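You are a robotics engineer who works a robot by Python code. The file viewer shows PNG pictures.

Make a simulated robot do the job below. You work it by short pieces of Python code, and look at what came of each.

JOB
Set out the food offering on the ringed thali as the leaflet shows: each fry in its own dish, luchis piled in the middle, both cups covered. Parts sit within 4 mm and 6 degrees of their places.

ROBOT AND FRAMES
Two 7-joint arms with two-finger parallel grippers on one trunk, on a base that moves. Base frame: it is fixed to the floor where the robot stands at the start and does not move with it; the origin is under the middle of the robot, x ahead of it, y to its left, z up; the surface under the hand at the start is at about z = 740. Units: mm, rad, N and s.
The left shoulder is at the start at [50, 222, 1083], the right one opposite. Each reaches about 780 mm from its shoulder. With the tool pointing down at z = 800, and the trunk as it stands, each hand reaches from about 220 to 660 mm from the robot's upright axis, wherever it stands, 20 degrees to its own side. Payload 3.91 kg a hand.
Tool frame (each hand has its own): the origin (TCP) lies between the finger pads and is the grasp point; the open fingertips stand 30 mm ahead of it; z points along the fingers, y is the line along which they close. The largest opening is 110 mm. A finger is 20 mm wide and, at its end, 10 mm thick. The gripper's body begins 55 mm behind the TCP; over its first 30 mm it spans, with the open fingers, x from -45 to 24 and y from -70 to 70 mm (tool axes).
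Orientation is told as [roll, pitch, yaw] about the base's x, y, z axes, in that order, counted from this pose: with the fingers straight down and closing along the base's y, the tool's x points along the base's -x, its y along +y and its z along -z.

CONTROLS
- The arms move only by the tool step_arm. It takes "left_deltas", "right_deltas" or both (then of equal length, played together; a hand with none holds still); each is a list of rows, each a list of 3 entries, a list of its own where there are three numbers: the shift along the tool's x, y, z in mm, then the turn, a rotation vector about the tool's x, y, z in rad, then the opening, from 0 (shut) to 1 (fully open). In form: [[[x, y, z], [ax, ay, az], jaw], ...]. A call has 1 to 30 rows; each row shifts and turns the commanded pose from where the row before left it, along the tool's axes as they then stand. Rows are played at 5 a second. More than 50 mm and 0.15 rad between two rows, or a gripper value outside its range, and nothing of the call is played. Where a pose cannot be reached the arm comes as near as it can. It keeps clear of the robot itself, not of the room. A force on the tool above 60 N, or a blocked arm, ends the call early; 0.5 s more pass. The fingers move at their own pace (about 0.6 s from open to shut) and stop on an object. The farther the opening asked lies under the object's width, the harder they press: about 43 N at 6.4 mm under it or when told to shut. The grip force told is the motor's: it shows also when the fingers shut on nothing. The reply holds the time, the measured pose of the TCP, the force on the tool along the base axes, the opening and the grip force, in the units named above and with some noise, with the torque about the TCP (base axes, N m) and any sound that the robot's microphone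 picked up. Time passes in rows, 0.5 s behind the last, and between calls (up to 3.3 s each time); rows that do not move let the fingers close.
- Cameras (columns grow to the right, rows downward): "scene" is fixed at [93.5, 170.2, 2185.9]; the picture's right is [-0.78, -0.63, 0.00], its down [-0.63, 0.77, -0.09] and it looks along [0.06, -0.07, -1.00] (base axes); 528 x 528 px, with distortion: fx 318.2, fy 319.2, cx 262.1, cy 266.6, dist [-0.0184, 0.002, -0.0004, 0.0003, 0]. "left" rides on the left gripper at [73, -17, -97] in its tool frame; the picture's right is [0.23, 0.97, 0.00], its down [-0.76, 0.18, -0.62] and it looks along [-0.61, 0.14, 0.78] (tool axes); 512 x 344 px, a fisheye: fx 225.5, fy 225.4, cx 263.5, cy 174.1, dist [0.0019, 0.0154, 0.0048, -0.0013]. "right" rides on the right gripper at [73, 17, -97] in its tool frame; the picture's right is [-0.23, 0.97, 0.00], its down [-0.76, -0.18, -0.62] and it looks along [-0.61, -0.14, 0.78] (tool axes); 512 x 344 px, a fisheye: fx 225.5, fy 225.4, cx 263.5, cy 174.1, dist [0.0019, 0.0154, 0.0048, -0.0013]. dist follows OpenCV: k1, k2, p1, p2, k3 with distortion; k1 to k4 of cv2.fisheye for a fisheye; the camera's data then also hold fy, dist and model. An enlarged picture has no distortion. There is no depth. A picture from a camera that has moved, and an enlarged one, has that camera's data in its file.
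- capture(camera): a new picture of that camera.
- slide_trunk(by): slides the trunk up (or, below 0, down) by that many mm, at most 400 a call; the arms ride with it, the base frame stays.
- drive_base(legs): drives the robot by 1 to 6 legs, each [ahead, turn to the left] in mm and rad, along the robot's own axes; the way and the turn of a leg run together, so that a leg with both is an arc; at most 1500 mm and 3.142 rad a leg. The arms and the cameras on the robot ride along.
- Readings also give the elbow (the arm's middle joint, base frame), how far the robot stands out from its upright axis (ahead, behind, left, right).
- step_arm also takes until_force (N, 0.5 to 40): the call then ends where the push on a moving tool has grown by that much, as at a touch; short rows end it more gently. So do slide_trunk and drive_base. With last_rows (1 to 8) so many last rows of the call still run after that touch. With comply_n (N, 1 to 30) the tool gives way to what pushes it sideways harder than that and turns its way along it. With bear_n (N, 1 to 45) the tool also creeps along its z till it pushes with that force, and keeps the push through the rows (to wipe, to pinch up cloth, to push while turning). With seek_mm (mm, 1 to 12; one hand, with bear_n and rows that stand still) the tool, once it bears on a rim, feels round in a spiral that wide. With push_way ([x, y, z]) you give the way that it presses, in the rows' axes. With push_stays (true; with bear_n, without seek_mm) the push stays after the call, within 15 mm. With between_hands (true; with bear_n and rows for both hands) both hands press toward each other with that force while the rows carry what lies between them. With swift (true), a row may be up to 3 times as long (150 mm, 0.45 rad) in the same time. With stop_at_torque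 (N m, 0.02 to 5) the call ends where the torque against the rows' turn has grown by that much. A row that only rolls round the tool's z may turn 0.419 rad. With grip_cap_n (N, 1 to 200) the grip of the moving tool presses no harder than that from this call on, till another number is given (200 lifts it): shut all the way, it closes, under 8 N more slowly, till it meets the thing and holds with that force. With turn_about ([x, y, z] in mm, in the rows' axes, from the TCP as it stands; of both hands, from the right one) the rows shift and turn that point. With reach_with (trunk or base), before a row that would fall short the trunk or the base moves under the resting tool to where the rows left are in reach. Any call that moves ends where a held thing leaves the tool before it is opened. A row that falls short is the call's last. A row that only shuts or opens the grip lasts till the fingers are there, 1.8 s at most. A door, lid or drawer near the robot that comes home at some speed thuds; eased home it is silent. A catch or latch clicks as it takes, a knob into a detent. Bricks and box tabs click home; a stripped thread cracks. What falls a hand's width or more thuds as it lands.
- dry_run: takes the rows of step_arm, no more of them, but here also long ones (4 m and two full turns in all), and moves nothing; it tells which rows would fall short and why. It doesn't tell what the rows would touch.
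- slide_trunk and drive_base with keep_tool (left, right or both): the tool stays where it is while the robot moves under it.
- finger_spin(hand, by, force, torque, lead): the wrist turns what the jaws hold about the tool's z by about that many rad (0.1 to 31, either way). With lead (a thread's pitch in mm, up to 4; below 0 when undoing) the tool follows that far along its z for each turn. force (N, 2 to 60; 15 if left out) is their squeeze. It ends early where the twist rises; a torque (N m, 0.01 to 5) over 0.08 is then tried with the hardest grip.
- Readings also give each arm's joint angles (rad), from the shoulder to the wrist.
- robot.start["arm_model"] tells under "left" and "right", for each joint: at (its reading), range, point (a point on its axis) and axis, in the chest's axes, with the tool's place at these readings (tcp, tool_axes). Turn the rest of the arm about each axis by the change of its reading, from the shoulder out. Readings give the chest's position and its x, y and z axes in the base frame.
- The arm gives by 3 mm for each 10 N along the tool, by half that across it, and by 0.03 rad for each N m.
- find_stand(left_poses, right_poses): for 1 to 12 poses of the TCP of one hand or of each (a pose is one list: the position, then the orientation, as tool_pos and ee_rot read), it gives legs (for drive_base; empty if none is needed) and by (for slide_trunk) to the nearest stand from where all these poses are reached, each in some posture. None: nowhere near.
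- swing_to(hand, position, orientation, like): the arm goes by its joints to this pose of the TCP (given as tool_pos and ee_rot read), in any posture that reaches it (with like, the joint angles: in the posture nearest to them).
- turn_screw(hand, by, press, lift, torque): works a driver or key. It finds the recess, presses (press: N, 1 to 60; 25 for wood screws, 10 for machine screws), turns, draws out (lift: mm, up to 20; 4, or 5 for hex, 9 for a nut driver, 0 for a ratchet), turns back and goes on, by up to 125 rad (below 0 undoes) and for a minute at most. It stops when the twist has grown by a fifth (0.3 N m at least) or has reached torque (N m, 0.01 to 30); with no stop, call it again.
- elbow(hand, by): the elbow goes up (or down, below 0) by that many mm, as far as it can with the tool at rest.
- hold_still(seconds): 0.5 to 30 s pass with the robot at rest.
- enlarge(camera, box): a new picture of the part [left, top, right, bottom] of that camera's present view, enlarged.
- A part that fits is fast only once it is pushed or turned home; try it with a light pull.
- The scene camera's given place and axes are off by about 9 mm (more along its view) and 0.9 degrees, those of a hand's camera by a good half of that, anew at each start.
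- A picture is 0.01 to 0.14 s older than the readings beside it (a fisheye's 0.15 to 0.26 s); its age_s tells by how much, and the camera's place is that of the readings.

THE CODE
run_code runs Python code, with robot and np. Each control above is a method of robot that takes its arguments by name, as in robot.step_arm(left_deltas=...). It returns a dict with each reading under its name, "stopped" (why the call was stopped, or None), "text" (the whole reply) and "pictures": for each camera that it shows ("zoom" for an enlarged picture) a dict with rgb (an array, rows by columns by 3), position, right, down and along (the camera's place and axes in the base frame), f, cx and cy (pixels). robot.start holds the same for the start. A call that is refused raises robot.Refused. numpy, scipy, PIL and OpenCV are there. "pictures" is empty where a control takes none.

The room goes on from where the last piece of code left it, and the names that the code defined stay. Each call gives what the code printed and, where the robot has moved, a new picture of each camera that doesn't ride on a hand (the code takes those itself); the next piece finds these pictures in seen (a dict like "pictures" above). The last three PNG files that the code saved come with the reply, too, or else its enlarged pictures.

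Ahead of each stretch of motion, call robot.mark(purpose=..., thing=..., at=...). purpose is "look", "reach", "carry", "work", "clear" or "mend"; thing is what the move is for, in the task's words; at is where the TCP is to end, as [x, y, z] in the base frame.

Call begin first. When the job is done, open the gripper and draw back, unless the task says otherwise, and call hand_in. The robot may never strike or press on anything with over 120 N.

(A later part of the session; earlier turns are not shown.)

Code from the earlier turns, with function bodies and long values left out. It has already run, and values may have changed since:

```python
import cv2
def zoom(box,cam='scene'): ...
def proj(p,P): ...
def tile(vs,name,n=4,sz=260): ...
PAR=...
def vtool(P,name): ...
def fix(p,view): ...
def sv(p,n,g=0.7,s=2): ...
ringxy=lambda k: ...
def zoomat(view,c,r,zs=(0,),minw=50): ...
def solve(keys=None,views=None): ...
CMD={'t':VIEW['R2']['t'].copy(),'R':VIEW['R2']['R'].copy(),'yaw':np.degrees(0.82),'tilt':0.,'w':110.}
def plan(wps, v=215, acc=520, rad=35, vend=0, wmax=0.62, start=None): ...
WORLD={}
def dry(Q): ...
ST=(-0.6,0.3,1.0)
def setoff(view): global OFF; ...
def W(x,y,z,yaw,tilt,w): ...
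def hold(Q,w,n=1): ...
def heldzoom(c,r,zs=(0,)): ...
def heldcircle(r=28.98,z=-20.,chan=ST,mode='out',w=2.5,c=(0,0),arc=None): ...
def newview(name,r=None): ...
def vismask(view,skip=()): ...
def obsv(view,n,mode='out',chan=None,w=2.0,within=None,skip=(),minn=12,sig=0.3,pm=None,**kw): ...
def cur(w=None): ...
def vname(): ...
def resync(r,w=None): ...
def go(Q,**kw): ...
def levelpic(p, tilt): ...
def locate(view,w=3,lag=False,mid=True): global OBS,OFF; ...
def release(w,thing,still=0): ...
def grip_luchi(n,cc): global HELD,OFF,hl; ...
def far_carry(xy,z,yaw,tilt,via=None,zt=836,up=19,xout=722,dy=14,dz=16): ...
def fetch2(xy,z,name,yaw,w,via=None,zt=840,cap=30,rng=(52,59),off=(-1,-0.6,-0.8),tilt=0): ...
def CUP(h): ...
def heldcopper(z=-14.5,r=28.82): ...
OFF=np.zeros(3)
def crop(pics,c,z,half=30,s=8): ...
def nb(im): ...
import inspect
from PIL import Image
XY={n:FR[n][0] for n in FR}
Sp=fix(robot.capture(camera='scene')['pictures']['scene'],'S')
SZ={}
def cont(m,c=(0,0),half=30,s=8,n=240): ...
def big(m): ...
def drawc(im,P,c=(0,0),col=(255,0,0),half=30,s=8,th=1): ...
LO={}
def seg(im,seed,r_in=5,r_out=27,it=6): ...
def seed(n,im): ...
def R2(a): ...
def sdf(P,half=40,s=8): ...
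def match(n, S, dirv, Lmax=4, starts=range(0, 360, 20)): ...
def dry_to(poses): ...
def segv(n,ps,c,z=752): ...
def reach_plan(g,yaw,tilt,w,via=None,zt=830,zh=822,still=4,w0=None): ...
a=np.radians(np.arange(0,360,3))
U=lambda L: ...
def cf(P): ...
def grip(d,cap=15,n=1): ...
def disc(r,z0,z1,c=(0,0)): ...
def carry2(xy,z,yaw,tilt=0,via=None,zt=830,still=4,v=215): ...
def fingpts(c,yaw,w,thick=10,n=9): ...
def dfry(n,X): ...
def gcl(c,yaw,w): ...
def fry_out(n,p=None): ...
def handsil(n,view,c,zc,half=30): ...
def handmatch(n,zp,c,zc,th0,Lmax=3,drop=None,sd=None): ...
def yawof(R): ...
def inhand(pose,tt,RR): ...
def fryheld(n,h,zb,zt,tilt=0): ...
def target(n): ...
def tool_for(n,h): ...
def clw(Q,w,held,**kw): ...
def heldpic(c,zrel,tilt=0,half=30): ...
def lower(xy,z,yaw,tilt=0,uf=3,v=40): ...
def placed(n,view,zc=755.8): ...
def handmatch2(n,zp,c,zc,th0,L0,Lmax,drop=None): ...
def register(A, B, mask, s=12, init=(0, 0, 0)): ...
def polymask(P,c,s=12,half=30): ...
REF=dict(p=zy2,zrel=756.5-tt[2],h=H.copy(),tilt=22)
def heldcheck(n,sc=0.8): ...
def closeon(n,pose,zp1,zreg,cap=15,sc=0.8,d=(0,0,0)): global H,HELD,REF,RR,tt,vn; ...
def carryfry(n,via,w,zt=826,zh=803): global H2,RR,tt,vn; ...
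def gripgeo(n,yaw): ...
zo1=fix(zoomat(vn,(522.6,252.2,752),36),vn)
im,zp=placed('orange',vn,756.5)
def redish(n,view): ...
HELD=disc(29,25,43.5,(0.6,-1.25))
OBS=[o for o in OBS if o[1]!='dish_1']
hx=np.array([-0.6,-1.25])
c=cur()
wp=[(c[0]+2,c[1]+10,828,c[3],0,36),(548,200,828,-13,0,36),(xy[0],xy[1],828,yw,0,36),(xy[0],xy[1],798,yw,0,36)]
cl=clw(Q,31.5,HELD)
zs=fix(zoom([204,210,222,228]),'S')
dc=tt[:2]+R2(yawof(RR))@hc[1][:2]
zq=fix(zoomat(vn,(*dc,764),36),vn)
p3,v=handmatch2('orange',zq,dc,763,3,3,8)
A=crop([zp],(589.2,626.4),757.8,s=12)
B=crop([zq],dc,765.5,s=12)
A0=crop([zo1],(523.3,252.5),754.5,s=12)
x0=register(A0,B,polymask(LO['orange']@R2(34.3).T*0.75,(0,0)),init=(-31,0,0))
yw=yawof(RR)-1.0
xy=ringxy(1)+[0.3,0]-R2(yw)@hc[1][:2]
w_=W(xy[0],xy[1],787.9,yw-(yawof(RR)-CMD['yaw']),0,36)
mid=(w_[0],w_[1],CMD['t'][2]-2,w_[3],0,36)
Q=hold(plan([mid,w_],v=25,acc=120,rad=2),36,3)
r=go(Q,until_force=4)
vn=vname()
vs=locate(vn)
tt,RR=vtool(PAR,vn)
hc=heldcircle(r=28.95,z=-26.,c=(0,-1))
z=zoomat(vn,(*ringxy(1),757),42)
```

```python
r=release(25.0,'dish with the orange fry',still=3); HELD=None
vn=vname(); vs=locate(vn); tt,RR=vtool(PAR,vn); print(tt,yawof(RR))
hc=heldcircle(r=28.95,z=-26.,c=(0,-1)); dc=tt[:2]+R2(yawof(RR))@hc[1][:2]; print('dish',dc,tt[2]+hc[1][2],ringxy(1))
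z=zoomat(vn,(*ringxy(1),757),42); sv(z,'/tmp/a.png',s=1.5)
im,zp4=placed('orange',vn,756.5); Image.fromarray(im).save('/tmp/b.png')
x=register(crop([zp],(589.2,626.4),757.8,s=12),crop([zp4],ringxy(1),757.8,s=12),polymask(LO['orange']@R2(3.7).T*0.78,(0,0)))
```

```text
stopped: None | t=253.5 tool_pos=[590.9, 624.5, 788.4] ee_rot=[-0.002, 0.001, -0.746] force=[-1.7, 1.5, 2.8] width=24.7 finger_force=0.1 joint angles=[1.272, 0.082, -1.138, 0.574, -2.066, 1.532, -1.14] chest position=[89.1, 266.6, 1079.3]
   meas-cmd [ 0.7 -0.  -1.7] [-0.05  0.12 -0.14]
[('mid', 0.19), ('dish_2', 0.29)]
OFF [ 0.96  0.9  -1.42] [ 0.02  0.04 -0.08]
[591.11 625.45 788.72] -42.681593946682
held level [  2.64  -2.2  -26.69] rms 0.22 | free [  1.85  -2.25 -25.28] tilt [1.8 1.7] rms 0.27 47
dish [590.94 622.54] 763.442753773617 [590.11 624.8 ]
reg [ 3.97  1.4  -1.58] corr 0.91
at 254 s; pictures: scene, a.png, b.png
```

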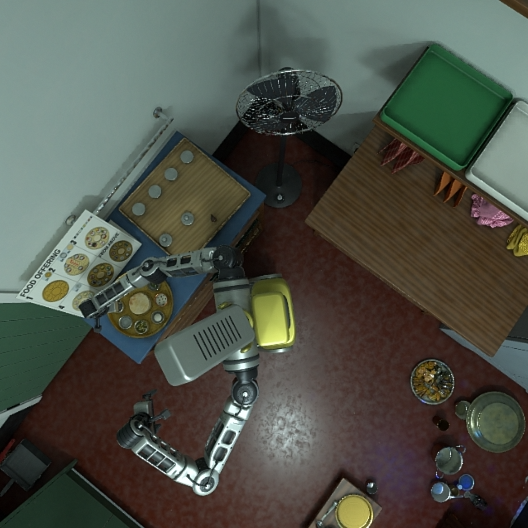

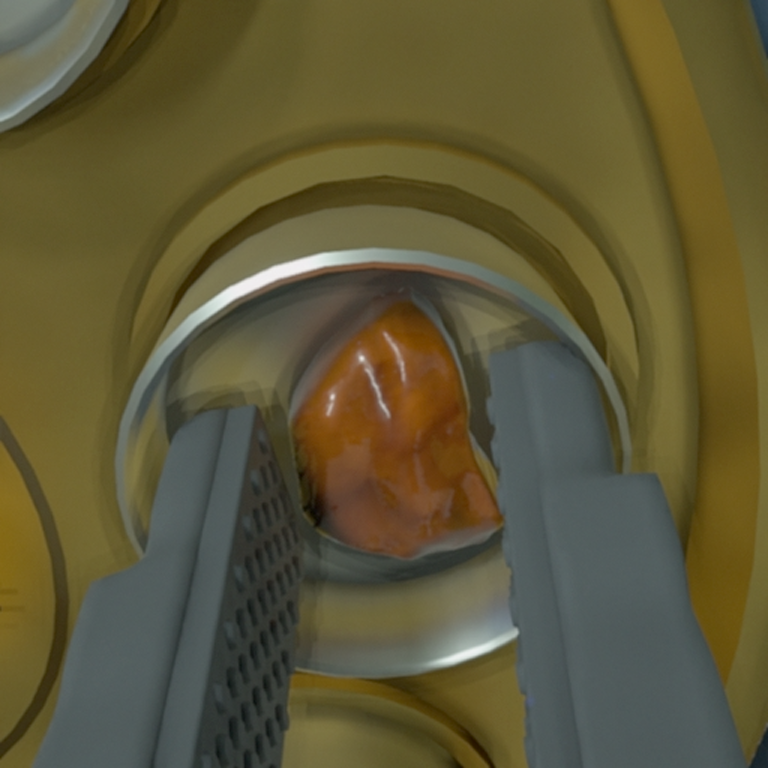

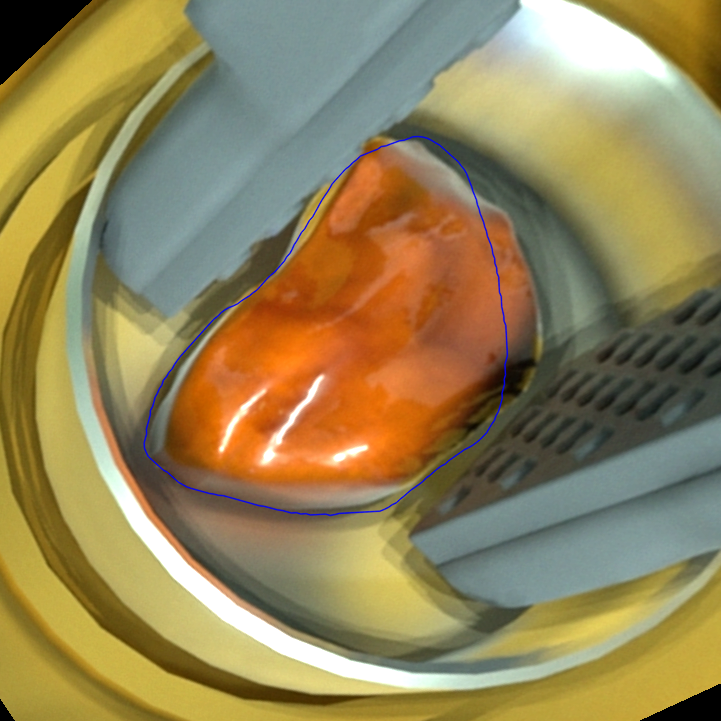

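```python
r=robot.hold_still(seconds=2.0); last=r; print({k:r[k] for k in r if k.startswith('right_') and 'joint' not in k})
vn=vname(); vs=locate(vn); tt,RR=vtool(PAR,vn); print(tt,yawof(RR))
hc=heldcircle(r=28.95,z=-26.,c=(1,-2)); dc=tt[:2]+R2(yawof(RR))@hc[1][:2]; print('dish',dc,tt[2]+hc[1][2],ringxy(1))
z=zoomat(vn,(*ringxy(1),757),42); sv(z,'/tmp/a.png',s=1.5)
z2=heldzoom((-10,23,-28),9); sv(z2,'/tmp/b.png',s=1.5)
uv=proj(Sp,np.array([[*ringxy(1),760.]]))[0]; zs=zoom([int(uv[0])-14,int(uv[1])-14,int(uv[0])+14,int(uv[1])+14]); sv(zs,'/tmp/c.png',s=1.5)
```

```text
{'right_tool_pos': [591.1, 624.5, 788.4], 'right_ee_rot': [-0.002, 0.001, -0.746], 'right_force': [-1.2, 0.7, 2.2], 'right_mean force': [-0.75, 0.63, 2.3], 'right_moment': [0.02, -0.05, -0.04], 'right_width': 24.7, 'right_finger_force': 0.1, 'right_elbow': [482.5, 357.4, 999.7]}
[('mid', 0.18), ('dish_2', 0.31)]
OFF [ 1.11  0.82 -1.61] [ 0.04  0.04 -0.07]
[591.27 625.37 788.53] -42.67198275125579
held level [  2.39  -2.07 -26.3 ] rms 0.22 | free [  1.71  -2.1  -25.08] tilt [1.7 1.8] rms 0.24 48
dish [591.09 622.66] 763.4502360347169 [590.11 624.8 ]
at 256 s; pictures: scene, a.png, b.png, c.png
```

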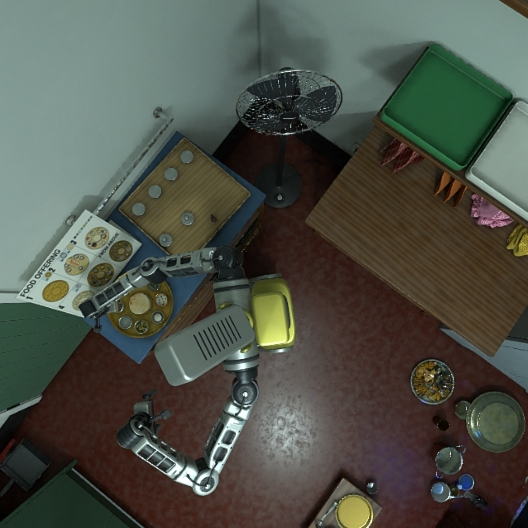

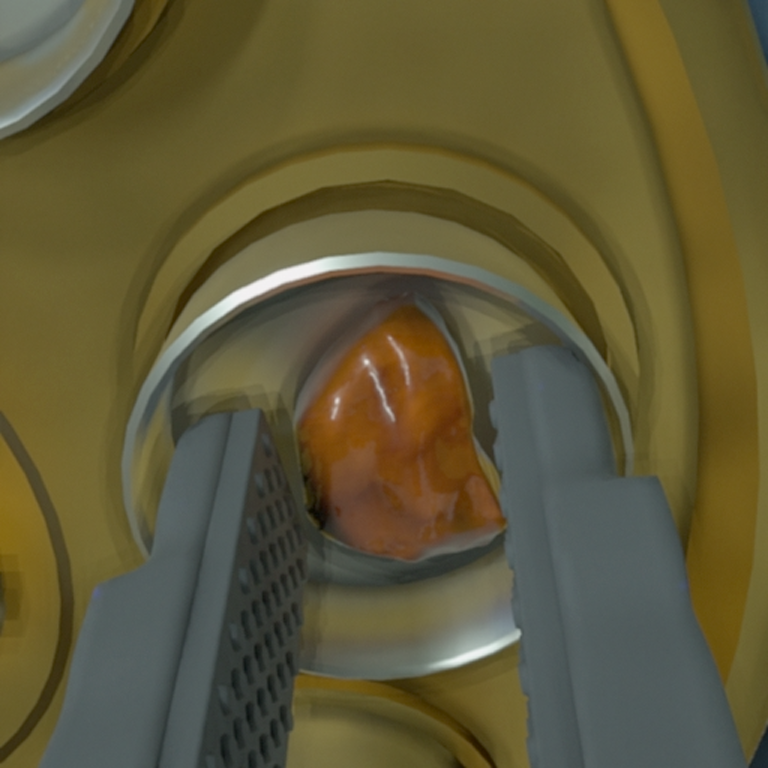

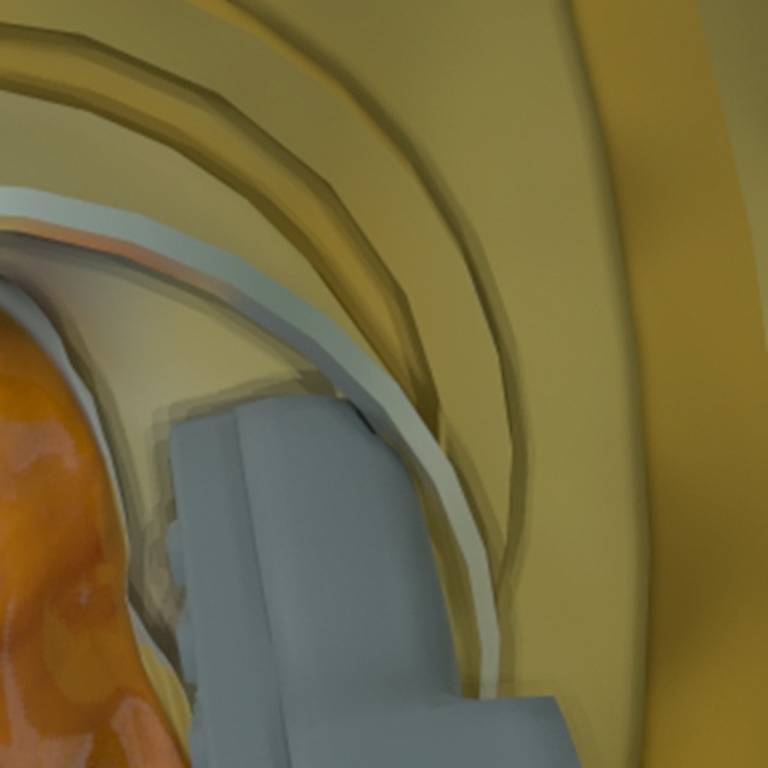

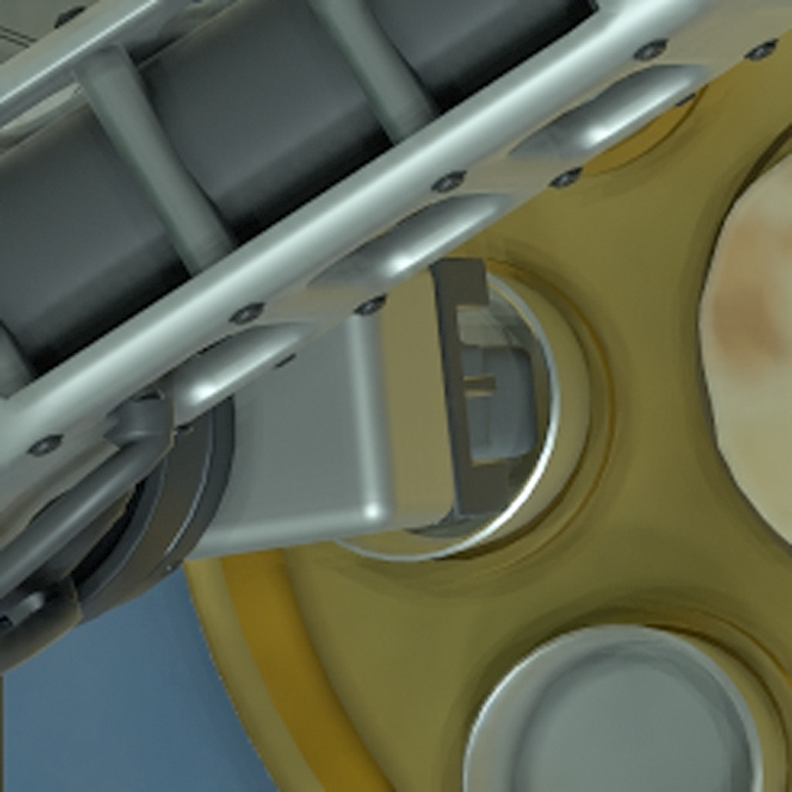

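```python
zs=[zoom([int(uv[0])-9,int(uv[1])-9,int(uv[0])+9,int(uv[1])+9]) for i in range(4)]; q=dict(zs[0]); q['rgb']=np.mean([k['rgb'] for k in zs],0).astype(np.uint8); q=fix(q,'S')
f=fix(z,vn); c1=ringxy(1); vs=[]
for pic in (f,q):
    for zz in (744.5,746.5,762.2):
        v=nb(crop([pic],c1,zz,half=38,s=8)).copy()
        for r_ in ((27.5,30.5) if zz<750 else (29,)): drawc(v,np.c_[r_*np.cos(a),r_*np.sin(a)],half=38)
        vs.append(v)
tile(vs,'/tmp/a.png',n=3,sz=609); print(PAR['th'],[k for k in PAR if not k.startswith('v_')])
```

```text
[521.19 547.92   0.05 103.25 744.43  55.    27.56  31.11] ['S', 'Rm', 'Lm', 'dish', 'th', 'pad', 'A', 'B', 'C', 'D', 'E', 'F', 'cupS', 'cupC', 'lid1', 'lid2', 'rim', 'dish_2', 'dish_0', 'dish_4', 'dish_7', 'dish_6', 'cupS2', 'cupC2']
at 256 s; pictures: a.png
```

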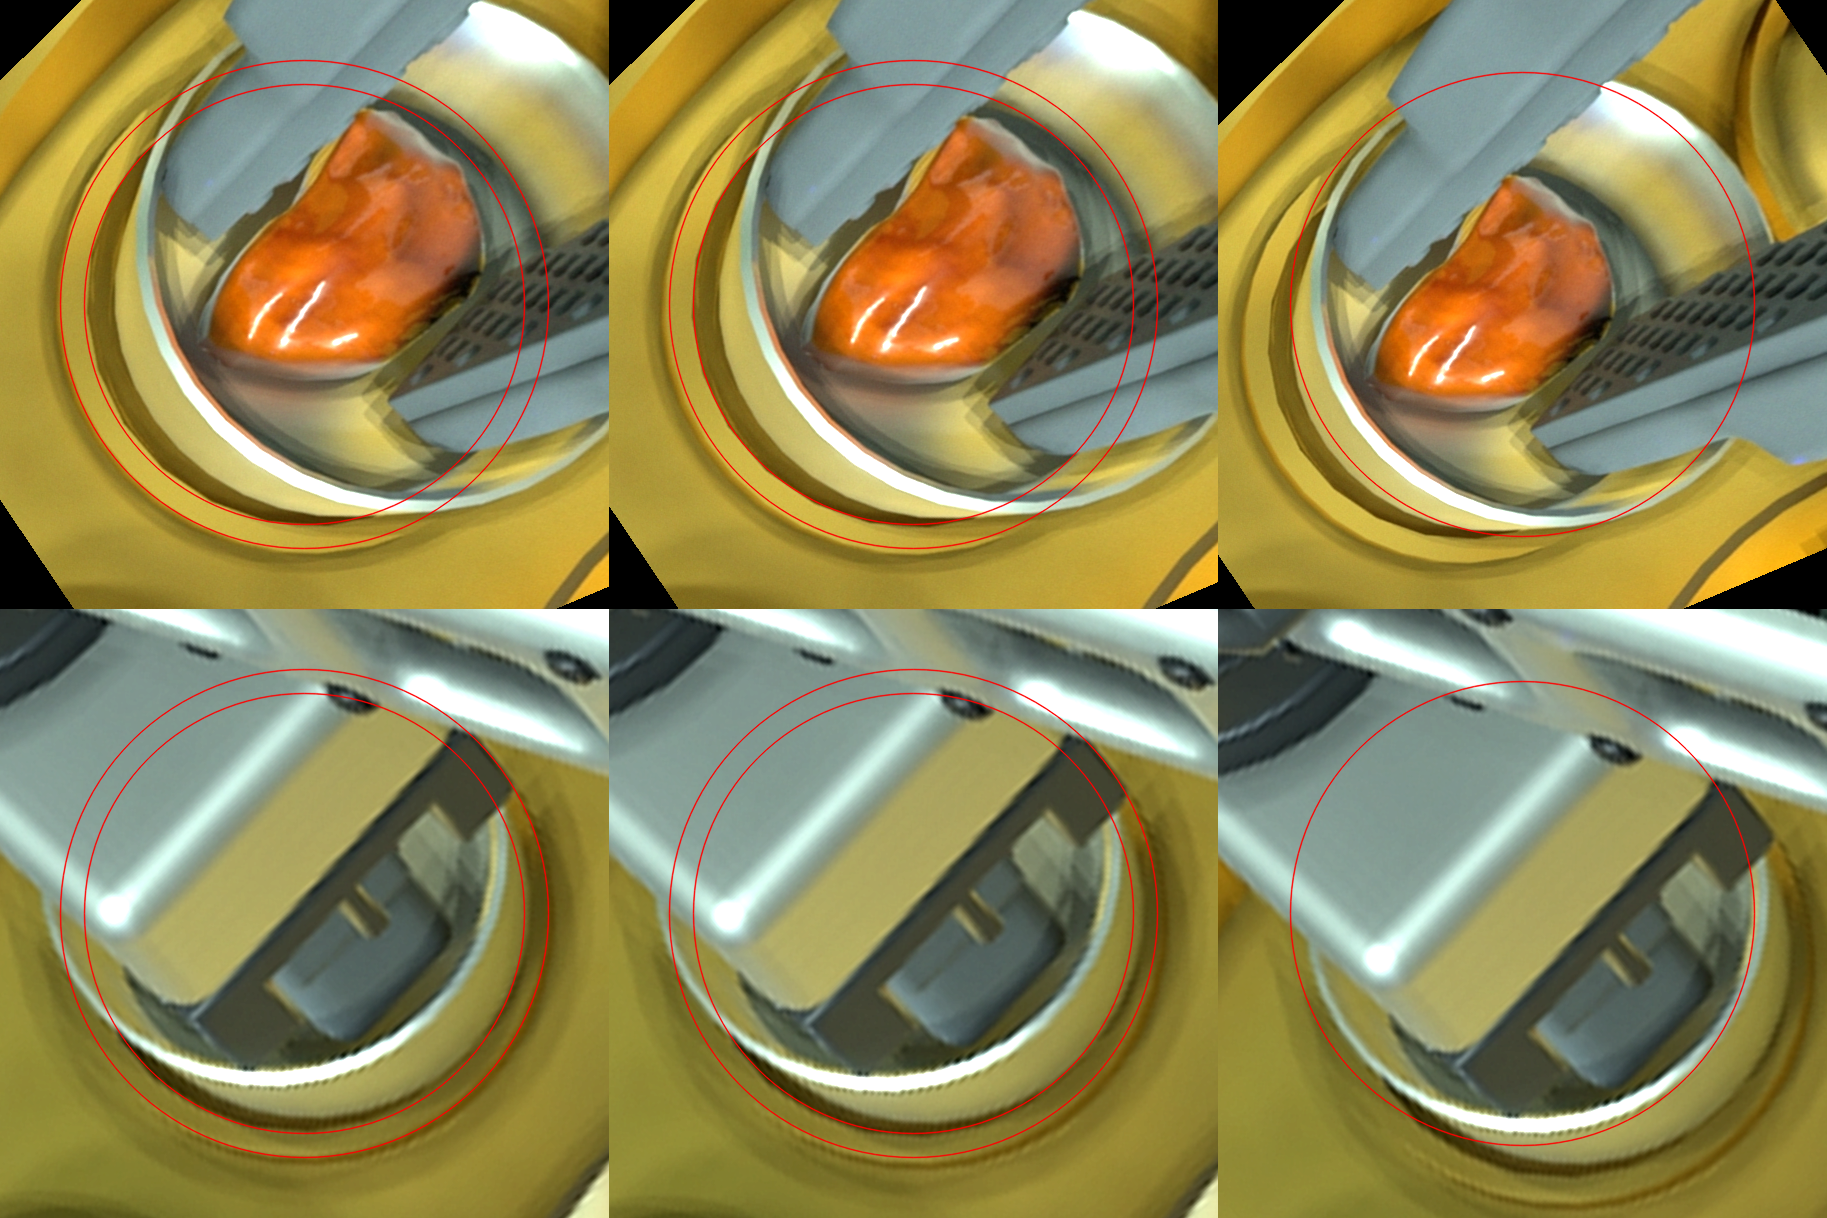

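```python
robot.mark(purpose='mend',thing='dish with the orange fry',at=[float(v) for v in CMD['t']])
r=go(np.array([cur(21.3)]*4),grip_cap_n=15); print(r.get('right_mean force'))
def look1():
    global vn,tt,RR,hc,dc,zp4
    vn=vname(); vs=locate(vn); tt,RR=vtool(PAR,vn); print(tt,yawof(RR))
    hc=heldcircle(r=28.95,z=762.2-tt[2],c=(1,-1.5)); dc=tt[:2]+R2(yawof(RR))@hc[1][:2]; print('dish',dc,tt[2]+hc[1][2],ringxy(1))
    z=zoomat(vn,(*ringxy(1),757),42); sv(z,'/tmp/a.png',s=1.5)
    z2=heldzoom((-10,22,-28),9); sv(z2,'/tmp/b.png',s=1.5)
    im,zp4=placed('orange',vn,756.5); Image.fromarray(im).save('/tmp/c.png')
    x=register(crop([zp],(589.2,626.4),757.8,s=12),crop([zp4],ringxy(1),757.8,s=12),polymask(LO['orange']@R2(3.7).T*0.78,(0,0)))
look1()
```

```text
stopped: None | t=257.0 tool_pos=[591.0, 624.3, 788.2] ee_rot=[-0.005, 0.001, -0.746] force=[-0.3, 0.2, 0.5] width=21.5 finger_force=0.0 joint angles=[1.274, 0.08, -1.138, 0.569, -2.065, 1.534, -1.143] chest position=[89.3, 266.6, 1079.3]
   meas-cmd [ 0.8 -0.2 -1.9] [-0.17  0.24 -0.14]
[0.17, 0.5, 1.7]
[('mid', 0.16), ('dish_2', 0.31)]
OFF [ 1.16  0.74 -1.64] [-0.11  0.16 -0.06]
[591.32 625.29 788.5 ] -42.66409818167208
held level [ -1.6   -1.31 -26.13] rms 0.12 | free [ -1.68  -1.27 -25.93] tilt [0.4 0.2] rms 0.11 66
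dish [589.22 625.5 ] 762.5634061687181 [590.11 624.8 ]
reg [ 2.61  1.93 -0.79] corr 0.95
at 257 s; pictures: scene, a.png, b.png, c.png
```

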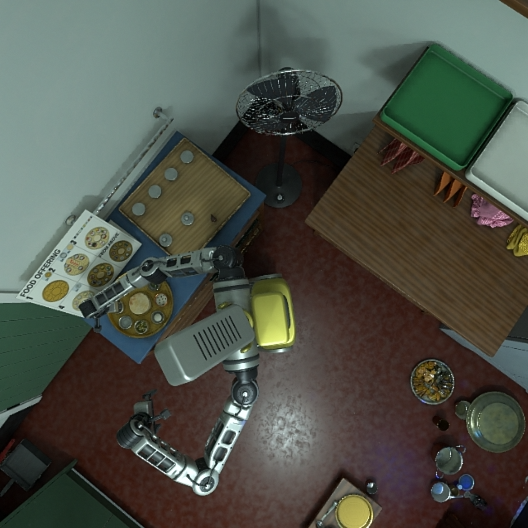

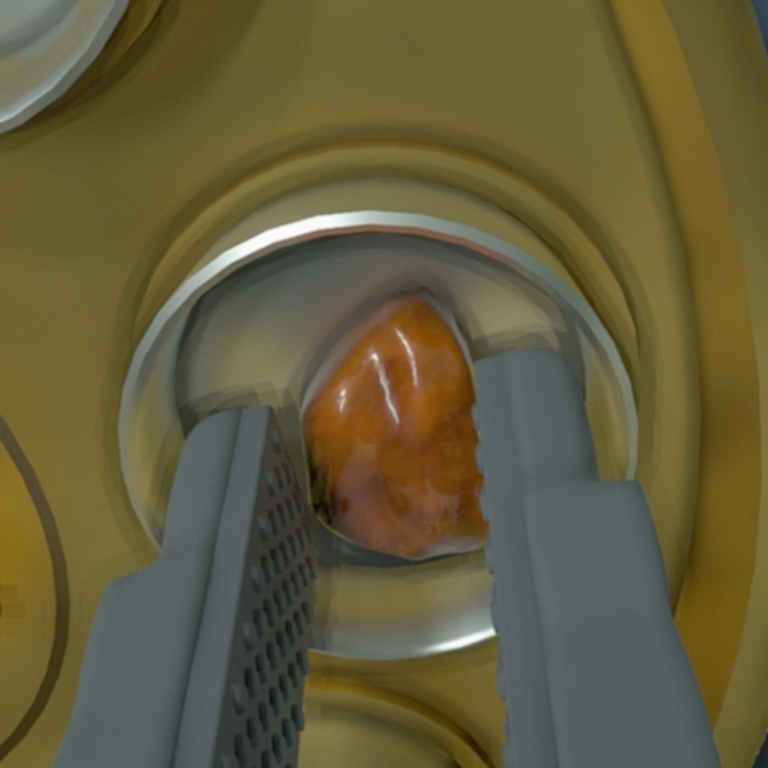

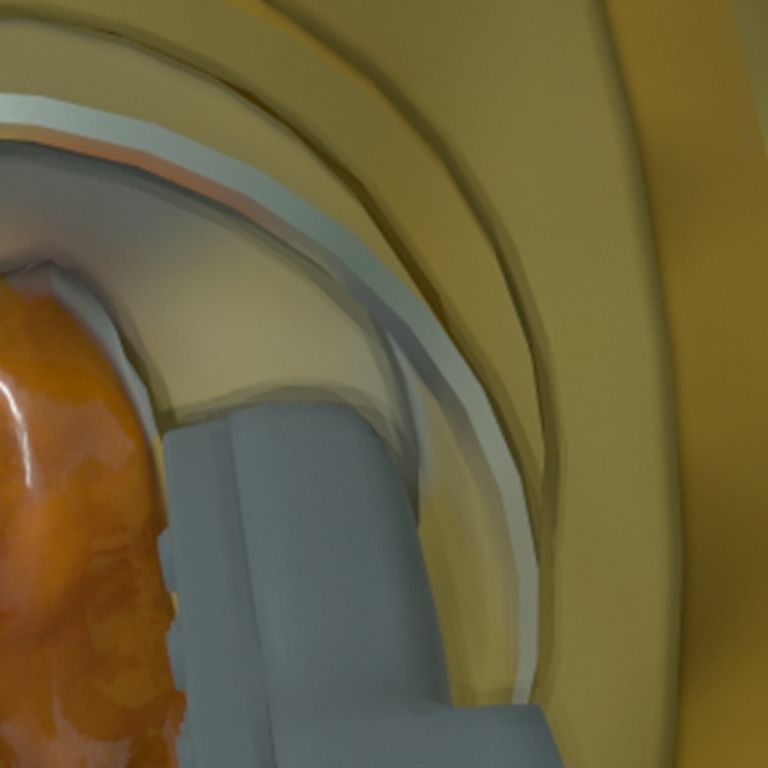

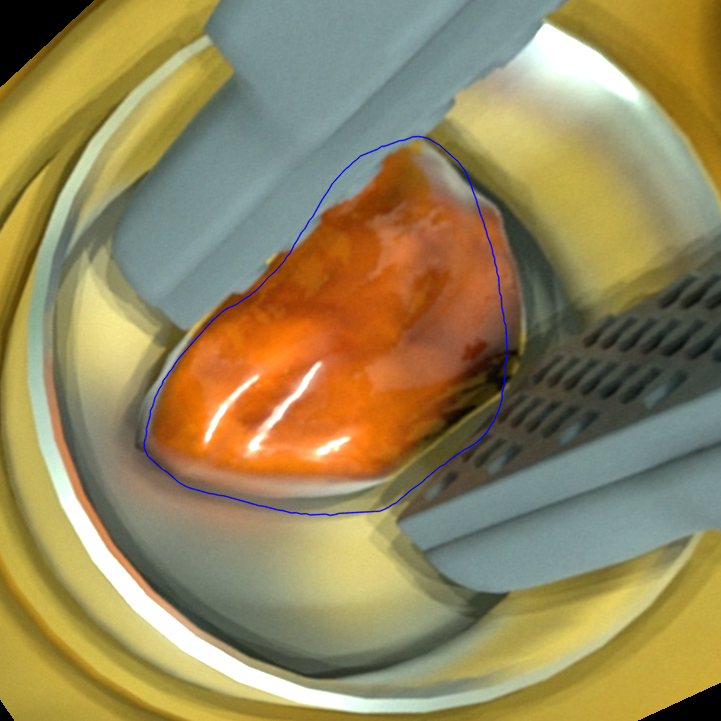

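```python
PAR['dish_1']=dc.copy(); WORLD['dish_1']=(*dc,29,762.5)
robot.mark(purpose='mend',thing='orange fry',at=[float(v) for v in CMD['t']])
r=go(np.array([cur(0)]*2),grip_cap_n=6)
vn=vname(); newview(vn); vs=[obsv(vn,'mid','valley',w=3,it=4,sig=0.2,pm=vismask(vn)),obsv(vn,'dish_2',chan=ST,w=3,it=4,minn=30)]; solve(['v_'+vn],[vn]); setoff(vn); tt,RR=vtool(PAR,vn)
im,zp5=placed('orange',vn,756.5); Image.fromarray(im).save('/tmp/c.png')
x=register(crop([zp],(589.2,626.4),757.8,s=12),crop([zp5],ringxy(1),757.8,s=12),polymask(LO['orange']@R2(3.7).T*0.7,(0,0)))
x0=register(crop([zo1],(523.3,252.5),754.5,s=12),crop([zp5],ringxy(1),757.8,s=12),polymask(LO['orange']@R2(34.3).T*0.7,(0,0)),init=(-28,2,-1)); print(34.3+x0[0])
# the in-hand picture from the first grip, for comparison in the tool's frame
zh=heldpic((0,0),757.8-tt[2]); A=crop([levelpic(REF['p'],0)],(0,0),REF['zrel'],s=12); B=crop([levelpic(zh,0)],(0,0),757.8-tt[2],s=12)
tile([nb(A),nb(B)],'/tmp/a.png',n=2,sz=721); print(REF['h'])
```

```text
stopped: None | t=258.6 tool_pos=[591.4, 624.9, 790.8] ee_rot=[-0.002, 0.005, -0.743] force=[0.9, -0.3, 8.2] width=0.3 finger_force=33.0 joint angles=[1.278, 0.082, -1.136, 0.572, -2.063, 1.534, -1.143] chest position=[88.9, 266.3, 1079.3]
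   meas-cmd [1.2 0.4 0.7] [0.11 0.29 0.03]
OFF [1.57 1.08 1.18] [0.17 0.18 0.01]
reg [ 8.74  0.22 -0.69] corr 0.5
reg [-15.66   2.42  -0.24] corr 0.45
18.643245249229842
[44.17 -0.5  -0.09]
at 259 s; pictures: scene, c.png, a.png
```

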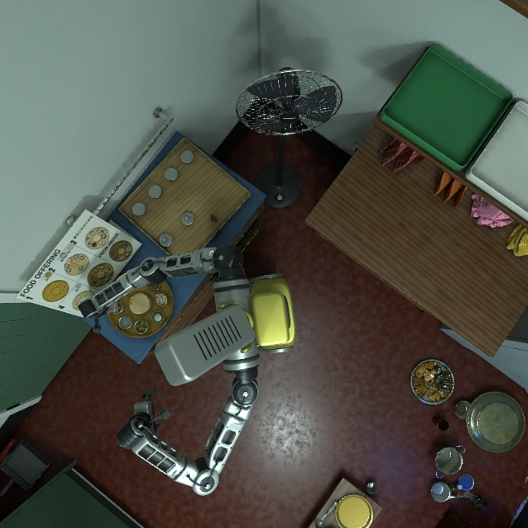

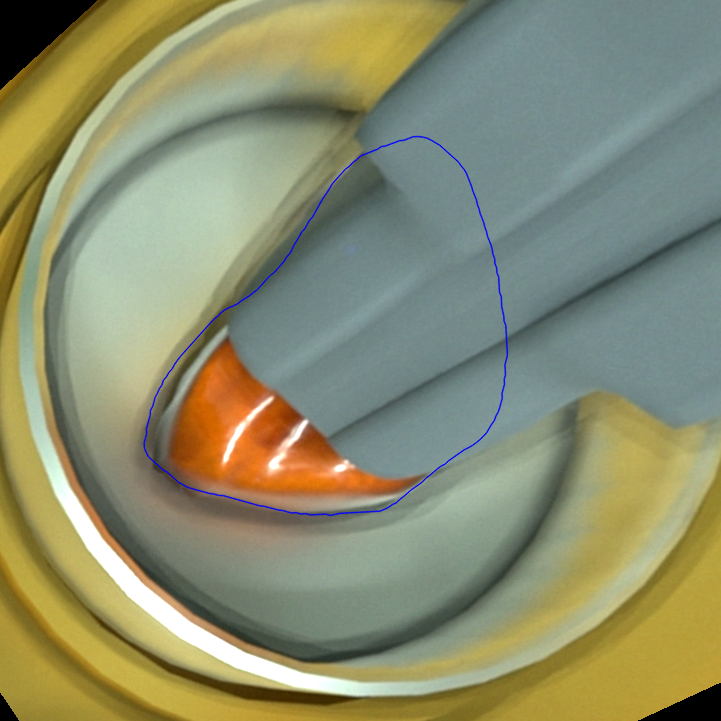

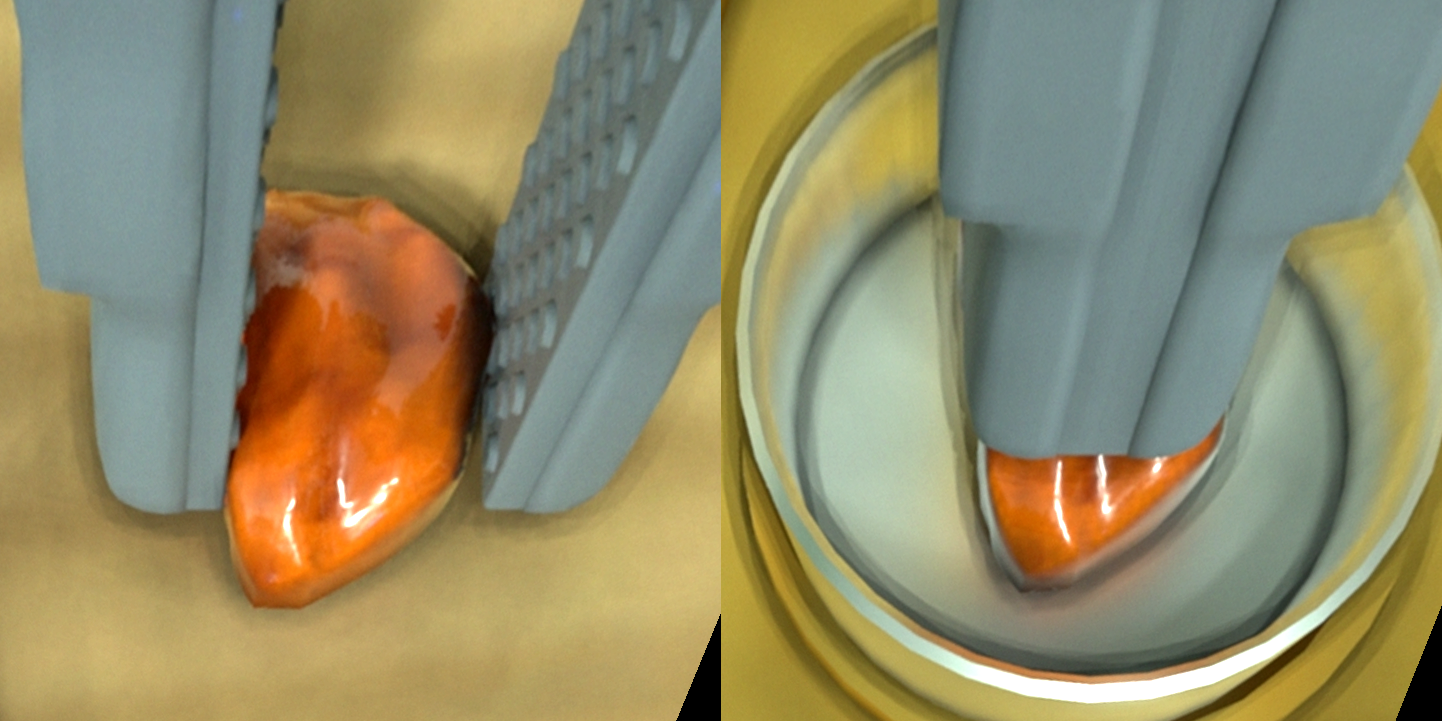

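```python
c=cur(0); Q=np.array([c+[0,0,4,0,0,0],c+[0,0,8,0,0,0],c+[0,0,8,0,0,0]]); Q=hold(Q,27,4)
r=go(Q,grip_cap_n=15)
vn=vname(); vs=locate(vn); tt,RR=vtool(PAR,vn); print(tt,yawof(RR))
hc=heldcircle(r=28.95,z=762.2-tt[2],c=(-1,-1.5)); dc=tt[:2]+R2(yawof(RR))@hc[1][:2]; print('dish',dc,tt[2]+hc[1][2],ringxy(1))
z=zoomat(vn,(*ringxy(1),757),42); sv(z,'/tmp/a.png',s=1.5)
im,zp5=placed('orange',vn,756.5); Image.fromarray(im).save('/tmp/c.png')
x=register(crop([zp],(589.2,626.4),757.8,s=12),crop([zp5],ringxy(1),757.8,s=12),polymask(LO['orange']@R2(3.7).T*0.78,(0,0)))
p3,v=handmatch2('orange',zp5,ringxy(1)+x[1:],755.3,3.7+x[0],3,8); Image.fromarray(cv2.resize(v,None,fx=1.5,fy=1.5)).save('/tmp/b.png')
```

```text
stopped: None | t=260.3 tool_pos=[591.2, 625.0, 795.9] ee_rot=[-0.008, 0.003, -0.745] force=[-0.5, -0.1, 0.9] width=27.3 finger_force=0.0 joint angles=[1.283, 0.086, -1.136, 0.583, -2.059, 1.55, -1.138] chest position=[89.3, 266.7, 1079.3]
   meas-cmd [ 1.   0.5 -2.2] [-0.22  0.44 -0.08]
dropped {'dish_1'}
[('mid', 0.2), ('dish_2', 0.35)]
OFF [ 1.64  0.95 -2.24] [-0.13  0.38 -0.01]
[591.8  625.49 795.89] -42.614063491861536
held level [ -1.11  -0.21 -33.88] rms 0.12 | free [ -1.2   -0.17 -33.65] tilt [0.4 0.2] rms 0.11 68
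dish [590.8  626.18] 762.2467688605093 [590.11 624.8 ]
reg [ 5.02  0.73 -2.08] corr 0.91
orange rms 0.59 [  7.8 591.1 622.5   2.7  -0.8]
at 260 s; pictures: scene, a.png, c.png, b.png
```

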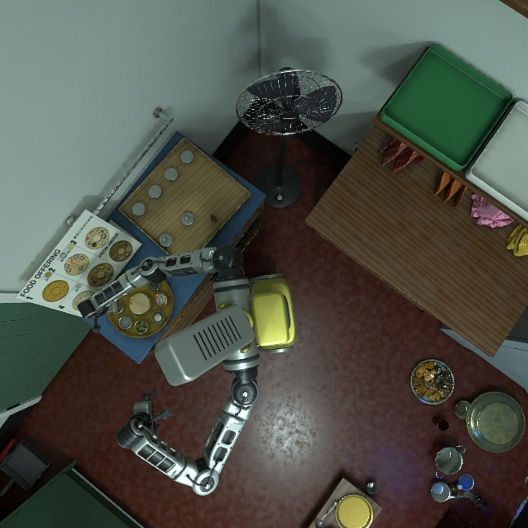

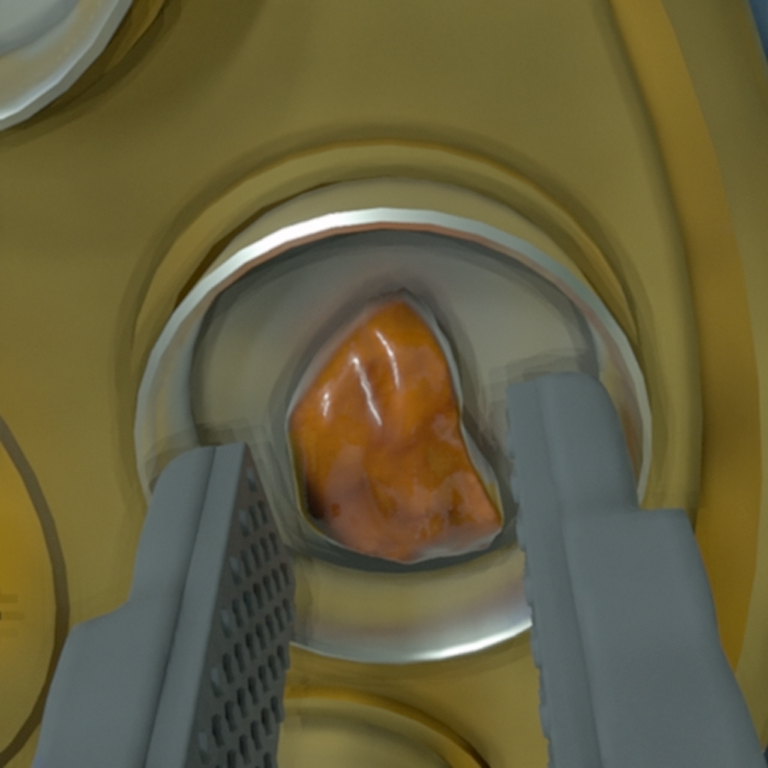

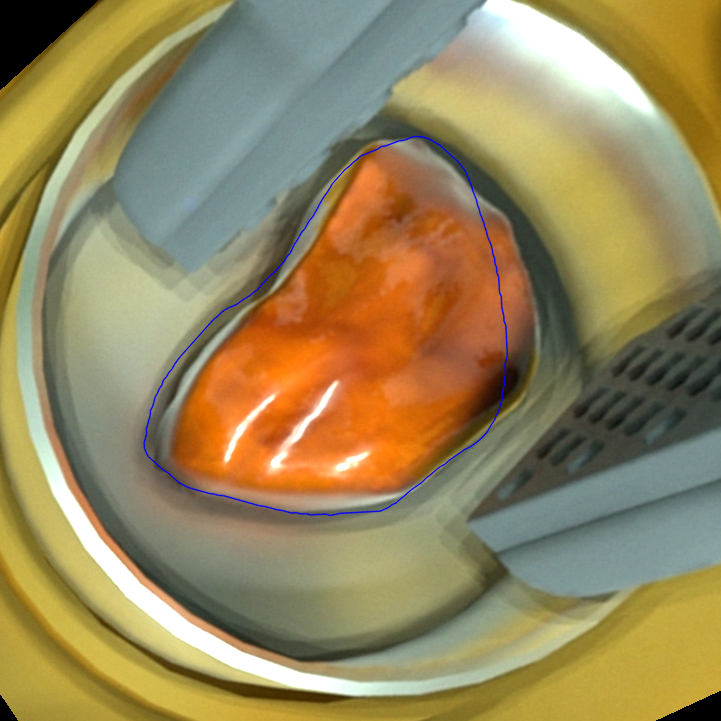

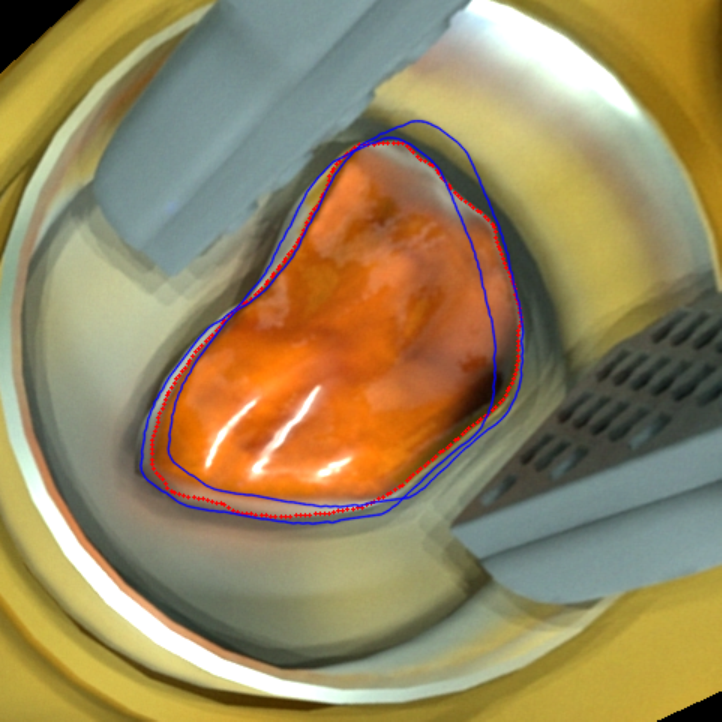

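```python
PAR['dish_1']=dc.copy(); WORLD['dish_1']=(*dc,29,762.5); OBS=[o for o in OBS if o[1]!='dish_1']
xy=tt[:2]+R2(yawof(RR))@[-0.9,-0.6]; OFF[2]=-1.5
w_=W(xy[0],xy[1],785.2,CMD['yaw'],0,27); print('move',(np.array(w_)-cur()).round(2))
mid=(w_[0],w_[1],CMD['t'][2]-1.5,w_[3],0,27)
Q=hold(plan([mid,w_],v=18,acc=100,rad=1),27,3); Q[:,5]=27; print(len(Q))
r=go(Q,until_force=3.5); print(r.get('right_mean force'))
def look2():
    global vn,tt,RR,hc,dc,zp5,fp
    vn=vname(); newview(vn); obsv(vn,'mid','valley',w=3,it=4,sig=0.2,pm=vismask(vn)); obsv(vn,'dish_2',chan=ST,w=3,it=4,minn=30); solve(['v_'+vn],[vn]); setoff(vn); tt,RR=vtool(PAR,vn); print(tt,yawof(RR))
    hc=heldcircle(r=28.95,z=762.2-tt[2],c=(-0.5,-0.5)); dc=tt[:2]+R2(yawof(RR))@hc[1][:2]; print('dish',dc,tt[2]+hc[1][2],ringxy(1))
    z=zoomat(vn,(*ringxy(1),757),42); sv(z,'/tmp/a.png',s=1.5)
    im,zp5=placed('orange',vn,756.5); Image.fromarray(im).save('/tmp/c.png')
    x=register(crop([zp],(589.2,626.4),757.8,s=12),crop([zp5],ringxy(1),757.8,s=12),polymask(LO['orange']@R2(3.7).T*0.72,(0,0)))
    fp=np.r_[3.6+x[0],ringxy(1)+x[1:]]; print('fry',fp.round(2),'from dish',(fp[1:]-dc).round(2))
look2()
```

```text
move [ -1.07   0.17 -11.44   0.     0.     0.  ]
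7
stopped: stopped in row 3 (right hand): the force on the tool changed by as much as was asked; the commanded pose now lies on the row's line, as far along as the tool got | t=261.5 tool_pos=[590.1, 623.7, 793.0] ee_rot=[-0.008, 0.003, -0.745] force=[0.2, -0.3, 0.5] width=27.2 finger_force=0.0 joint angles=[1.281, 0.082, -1.14, 0.578, -2.058, 1.545, -1.138] chest position=[89.2, 266.6, 1079.2]
   meas-cmd [ 1.  -1.   6.3] [-0.22  0.44 -0.08]
RESYNC
None
OFF [ 0.12  0.93 -0.38] [ 0.08 -0.05  0.05]
[590.15 625.72 793.14] -42.63143449034405
held level [ -0.23  -0.16 -31.57] rms 0.2 | free [ -0.76   0.03 -30.28] tilt [ 1.5 -0.7] rms 0.09 66
dish [589.62 626.26] 762.8598625531322 [590.11 624.8 ]
reg [ 5.51 -0.31 -2.18] corr 0.87
fry [  9.11 589.79 622.63] from dish [ 0.18 -3.63]
at 262 s; pictures: scene, a.png, c.png
```

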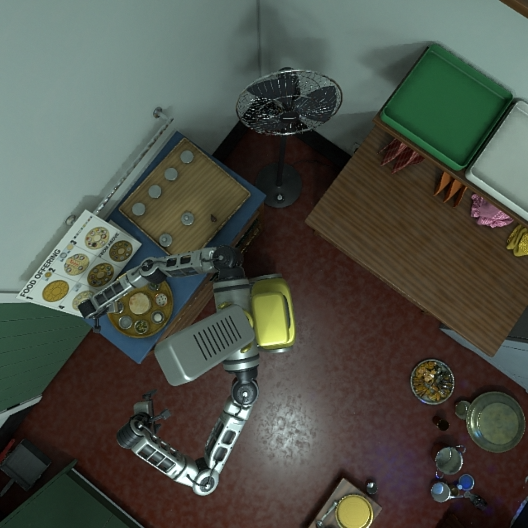

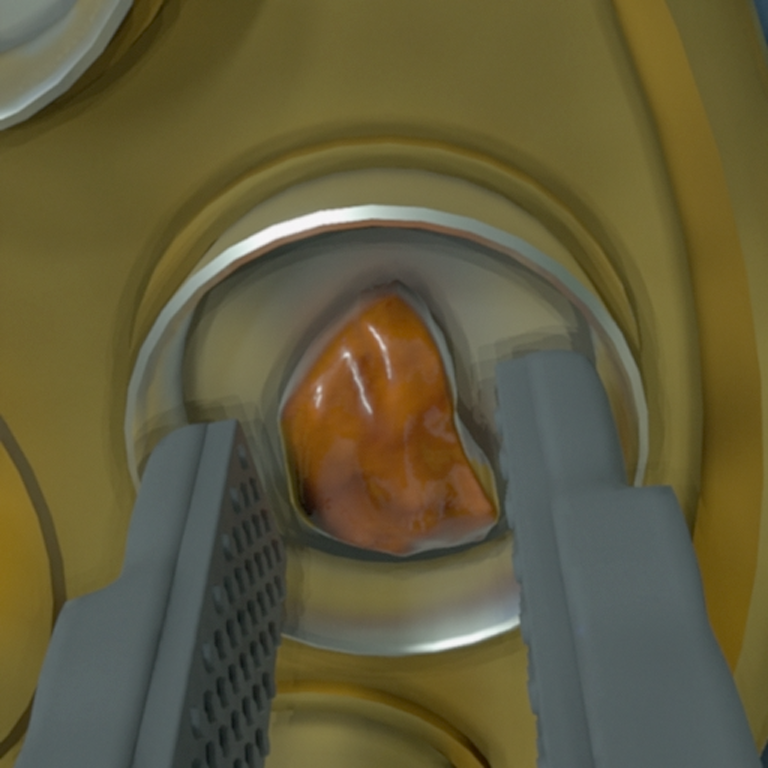

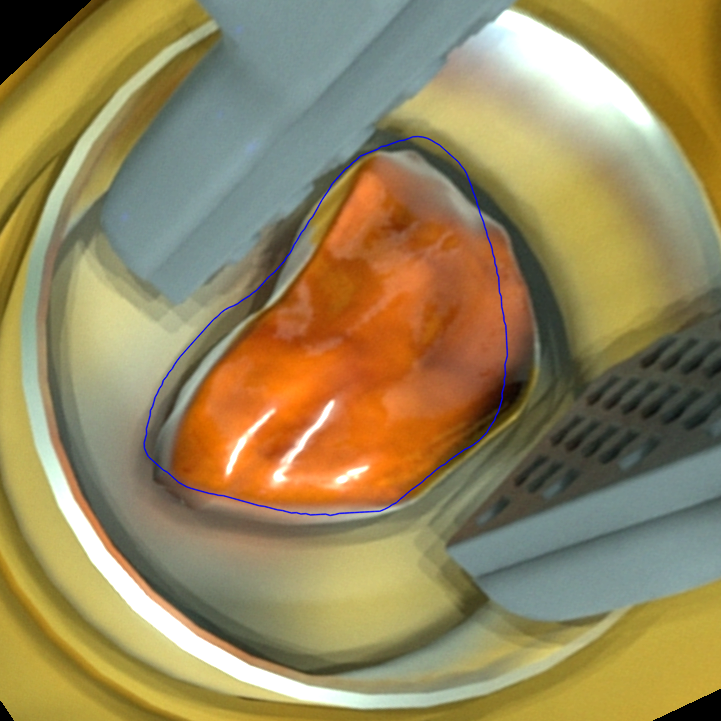

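```python
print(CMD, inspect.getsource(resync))
r=go(np.array([cur(23.9)]*2))
d=R2(yawof(RR))@[-0.9,0.1]; c=cur(23.9); m=c.copy(); m[:2]+=d; m[2]-=0.3; e=m.copy(); e[2]-=4.0; e[4]=0
Q=hold(np.array([m,0.5*(m+e),e]),23.9,3)
r=go(Q,until_force=3); print(r.get('right_mean force'))
look2()
```

```text
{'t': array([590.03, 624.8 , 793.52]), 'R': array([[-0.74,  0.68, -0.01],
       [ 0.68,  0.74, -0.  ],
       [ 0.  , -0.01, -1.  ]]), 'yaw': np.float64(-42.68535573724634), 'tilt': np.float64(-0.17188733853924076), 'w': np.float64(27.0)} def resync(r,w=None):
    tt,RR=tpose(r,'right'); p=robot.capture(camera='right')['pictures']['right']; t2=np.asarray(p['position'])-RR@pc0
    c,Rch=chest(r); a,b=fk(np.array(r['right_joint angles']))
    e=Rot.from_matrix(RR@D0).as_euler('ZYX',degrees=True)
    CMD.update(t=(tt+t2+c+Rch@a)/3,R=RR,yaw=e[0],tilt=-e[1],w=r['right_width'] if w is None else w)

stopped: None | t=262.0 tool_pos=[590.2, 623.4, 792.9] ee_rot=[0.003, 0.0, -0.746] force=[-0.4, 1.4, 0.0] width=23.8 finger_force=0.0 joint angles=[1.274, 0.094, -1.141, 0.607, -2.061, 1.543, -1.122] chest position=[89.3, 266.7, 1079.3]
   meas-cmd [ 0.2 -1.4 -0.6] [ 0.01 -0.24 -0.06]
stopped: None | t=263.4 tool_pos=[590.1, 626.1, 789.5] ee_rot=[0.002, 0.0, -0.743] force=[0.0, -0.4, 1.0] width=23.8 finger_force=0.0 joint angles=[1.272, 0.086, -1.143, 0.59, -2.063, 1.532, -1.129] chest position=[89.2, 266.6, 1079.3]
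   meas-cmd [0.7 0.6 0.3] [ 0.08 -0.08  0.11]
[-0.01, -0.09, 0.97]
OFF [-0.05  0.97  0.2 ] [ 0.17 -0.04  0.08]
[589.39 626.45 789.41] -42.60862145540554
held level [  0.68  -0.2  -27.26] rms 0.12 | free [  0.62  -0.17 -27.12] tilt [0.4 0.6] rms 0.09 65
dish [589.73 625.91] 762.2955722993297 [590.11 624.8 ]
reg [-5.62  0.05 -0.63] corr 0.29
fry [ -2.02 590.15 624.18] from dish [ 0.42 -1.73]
at 263 s; pictures: scene, a.png, c.png
```

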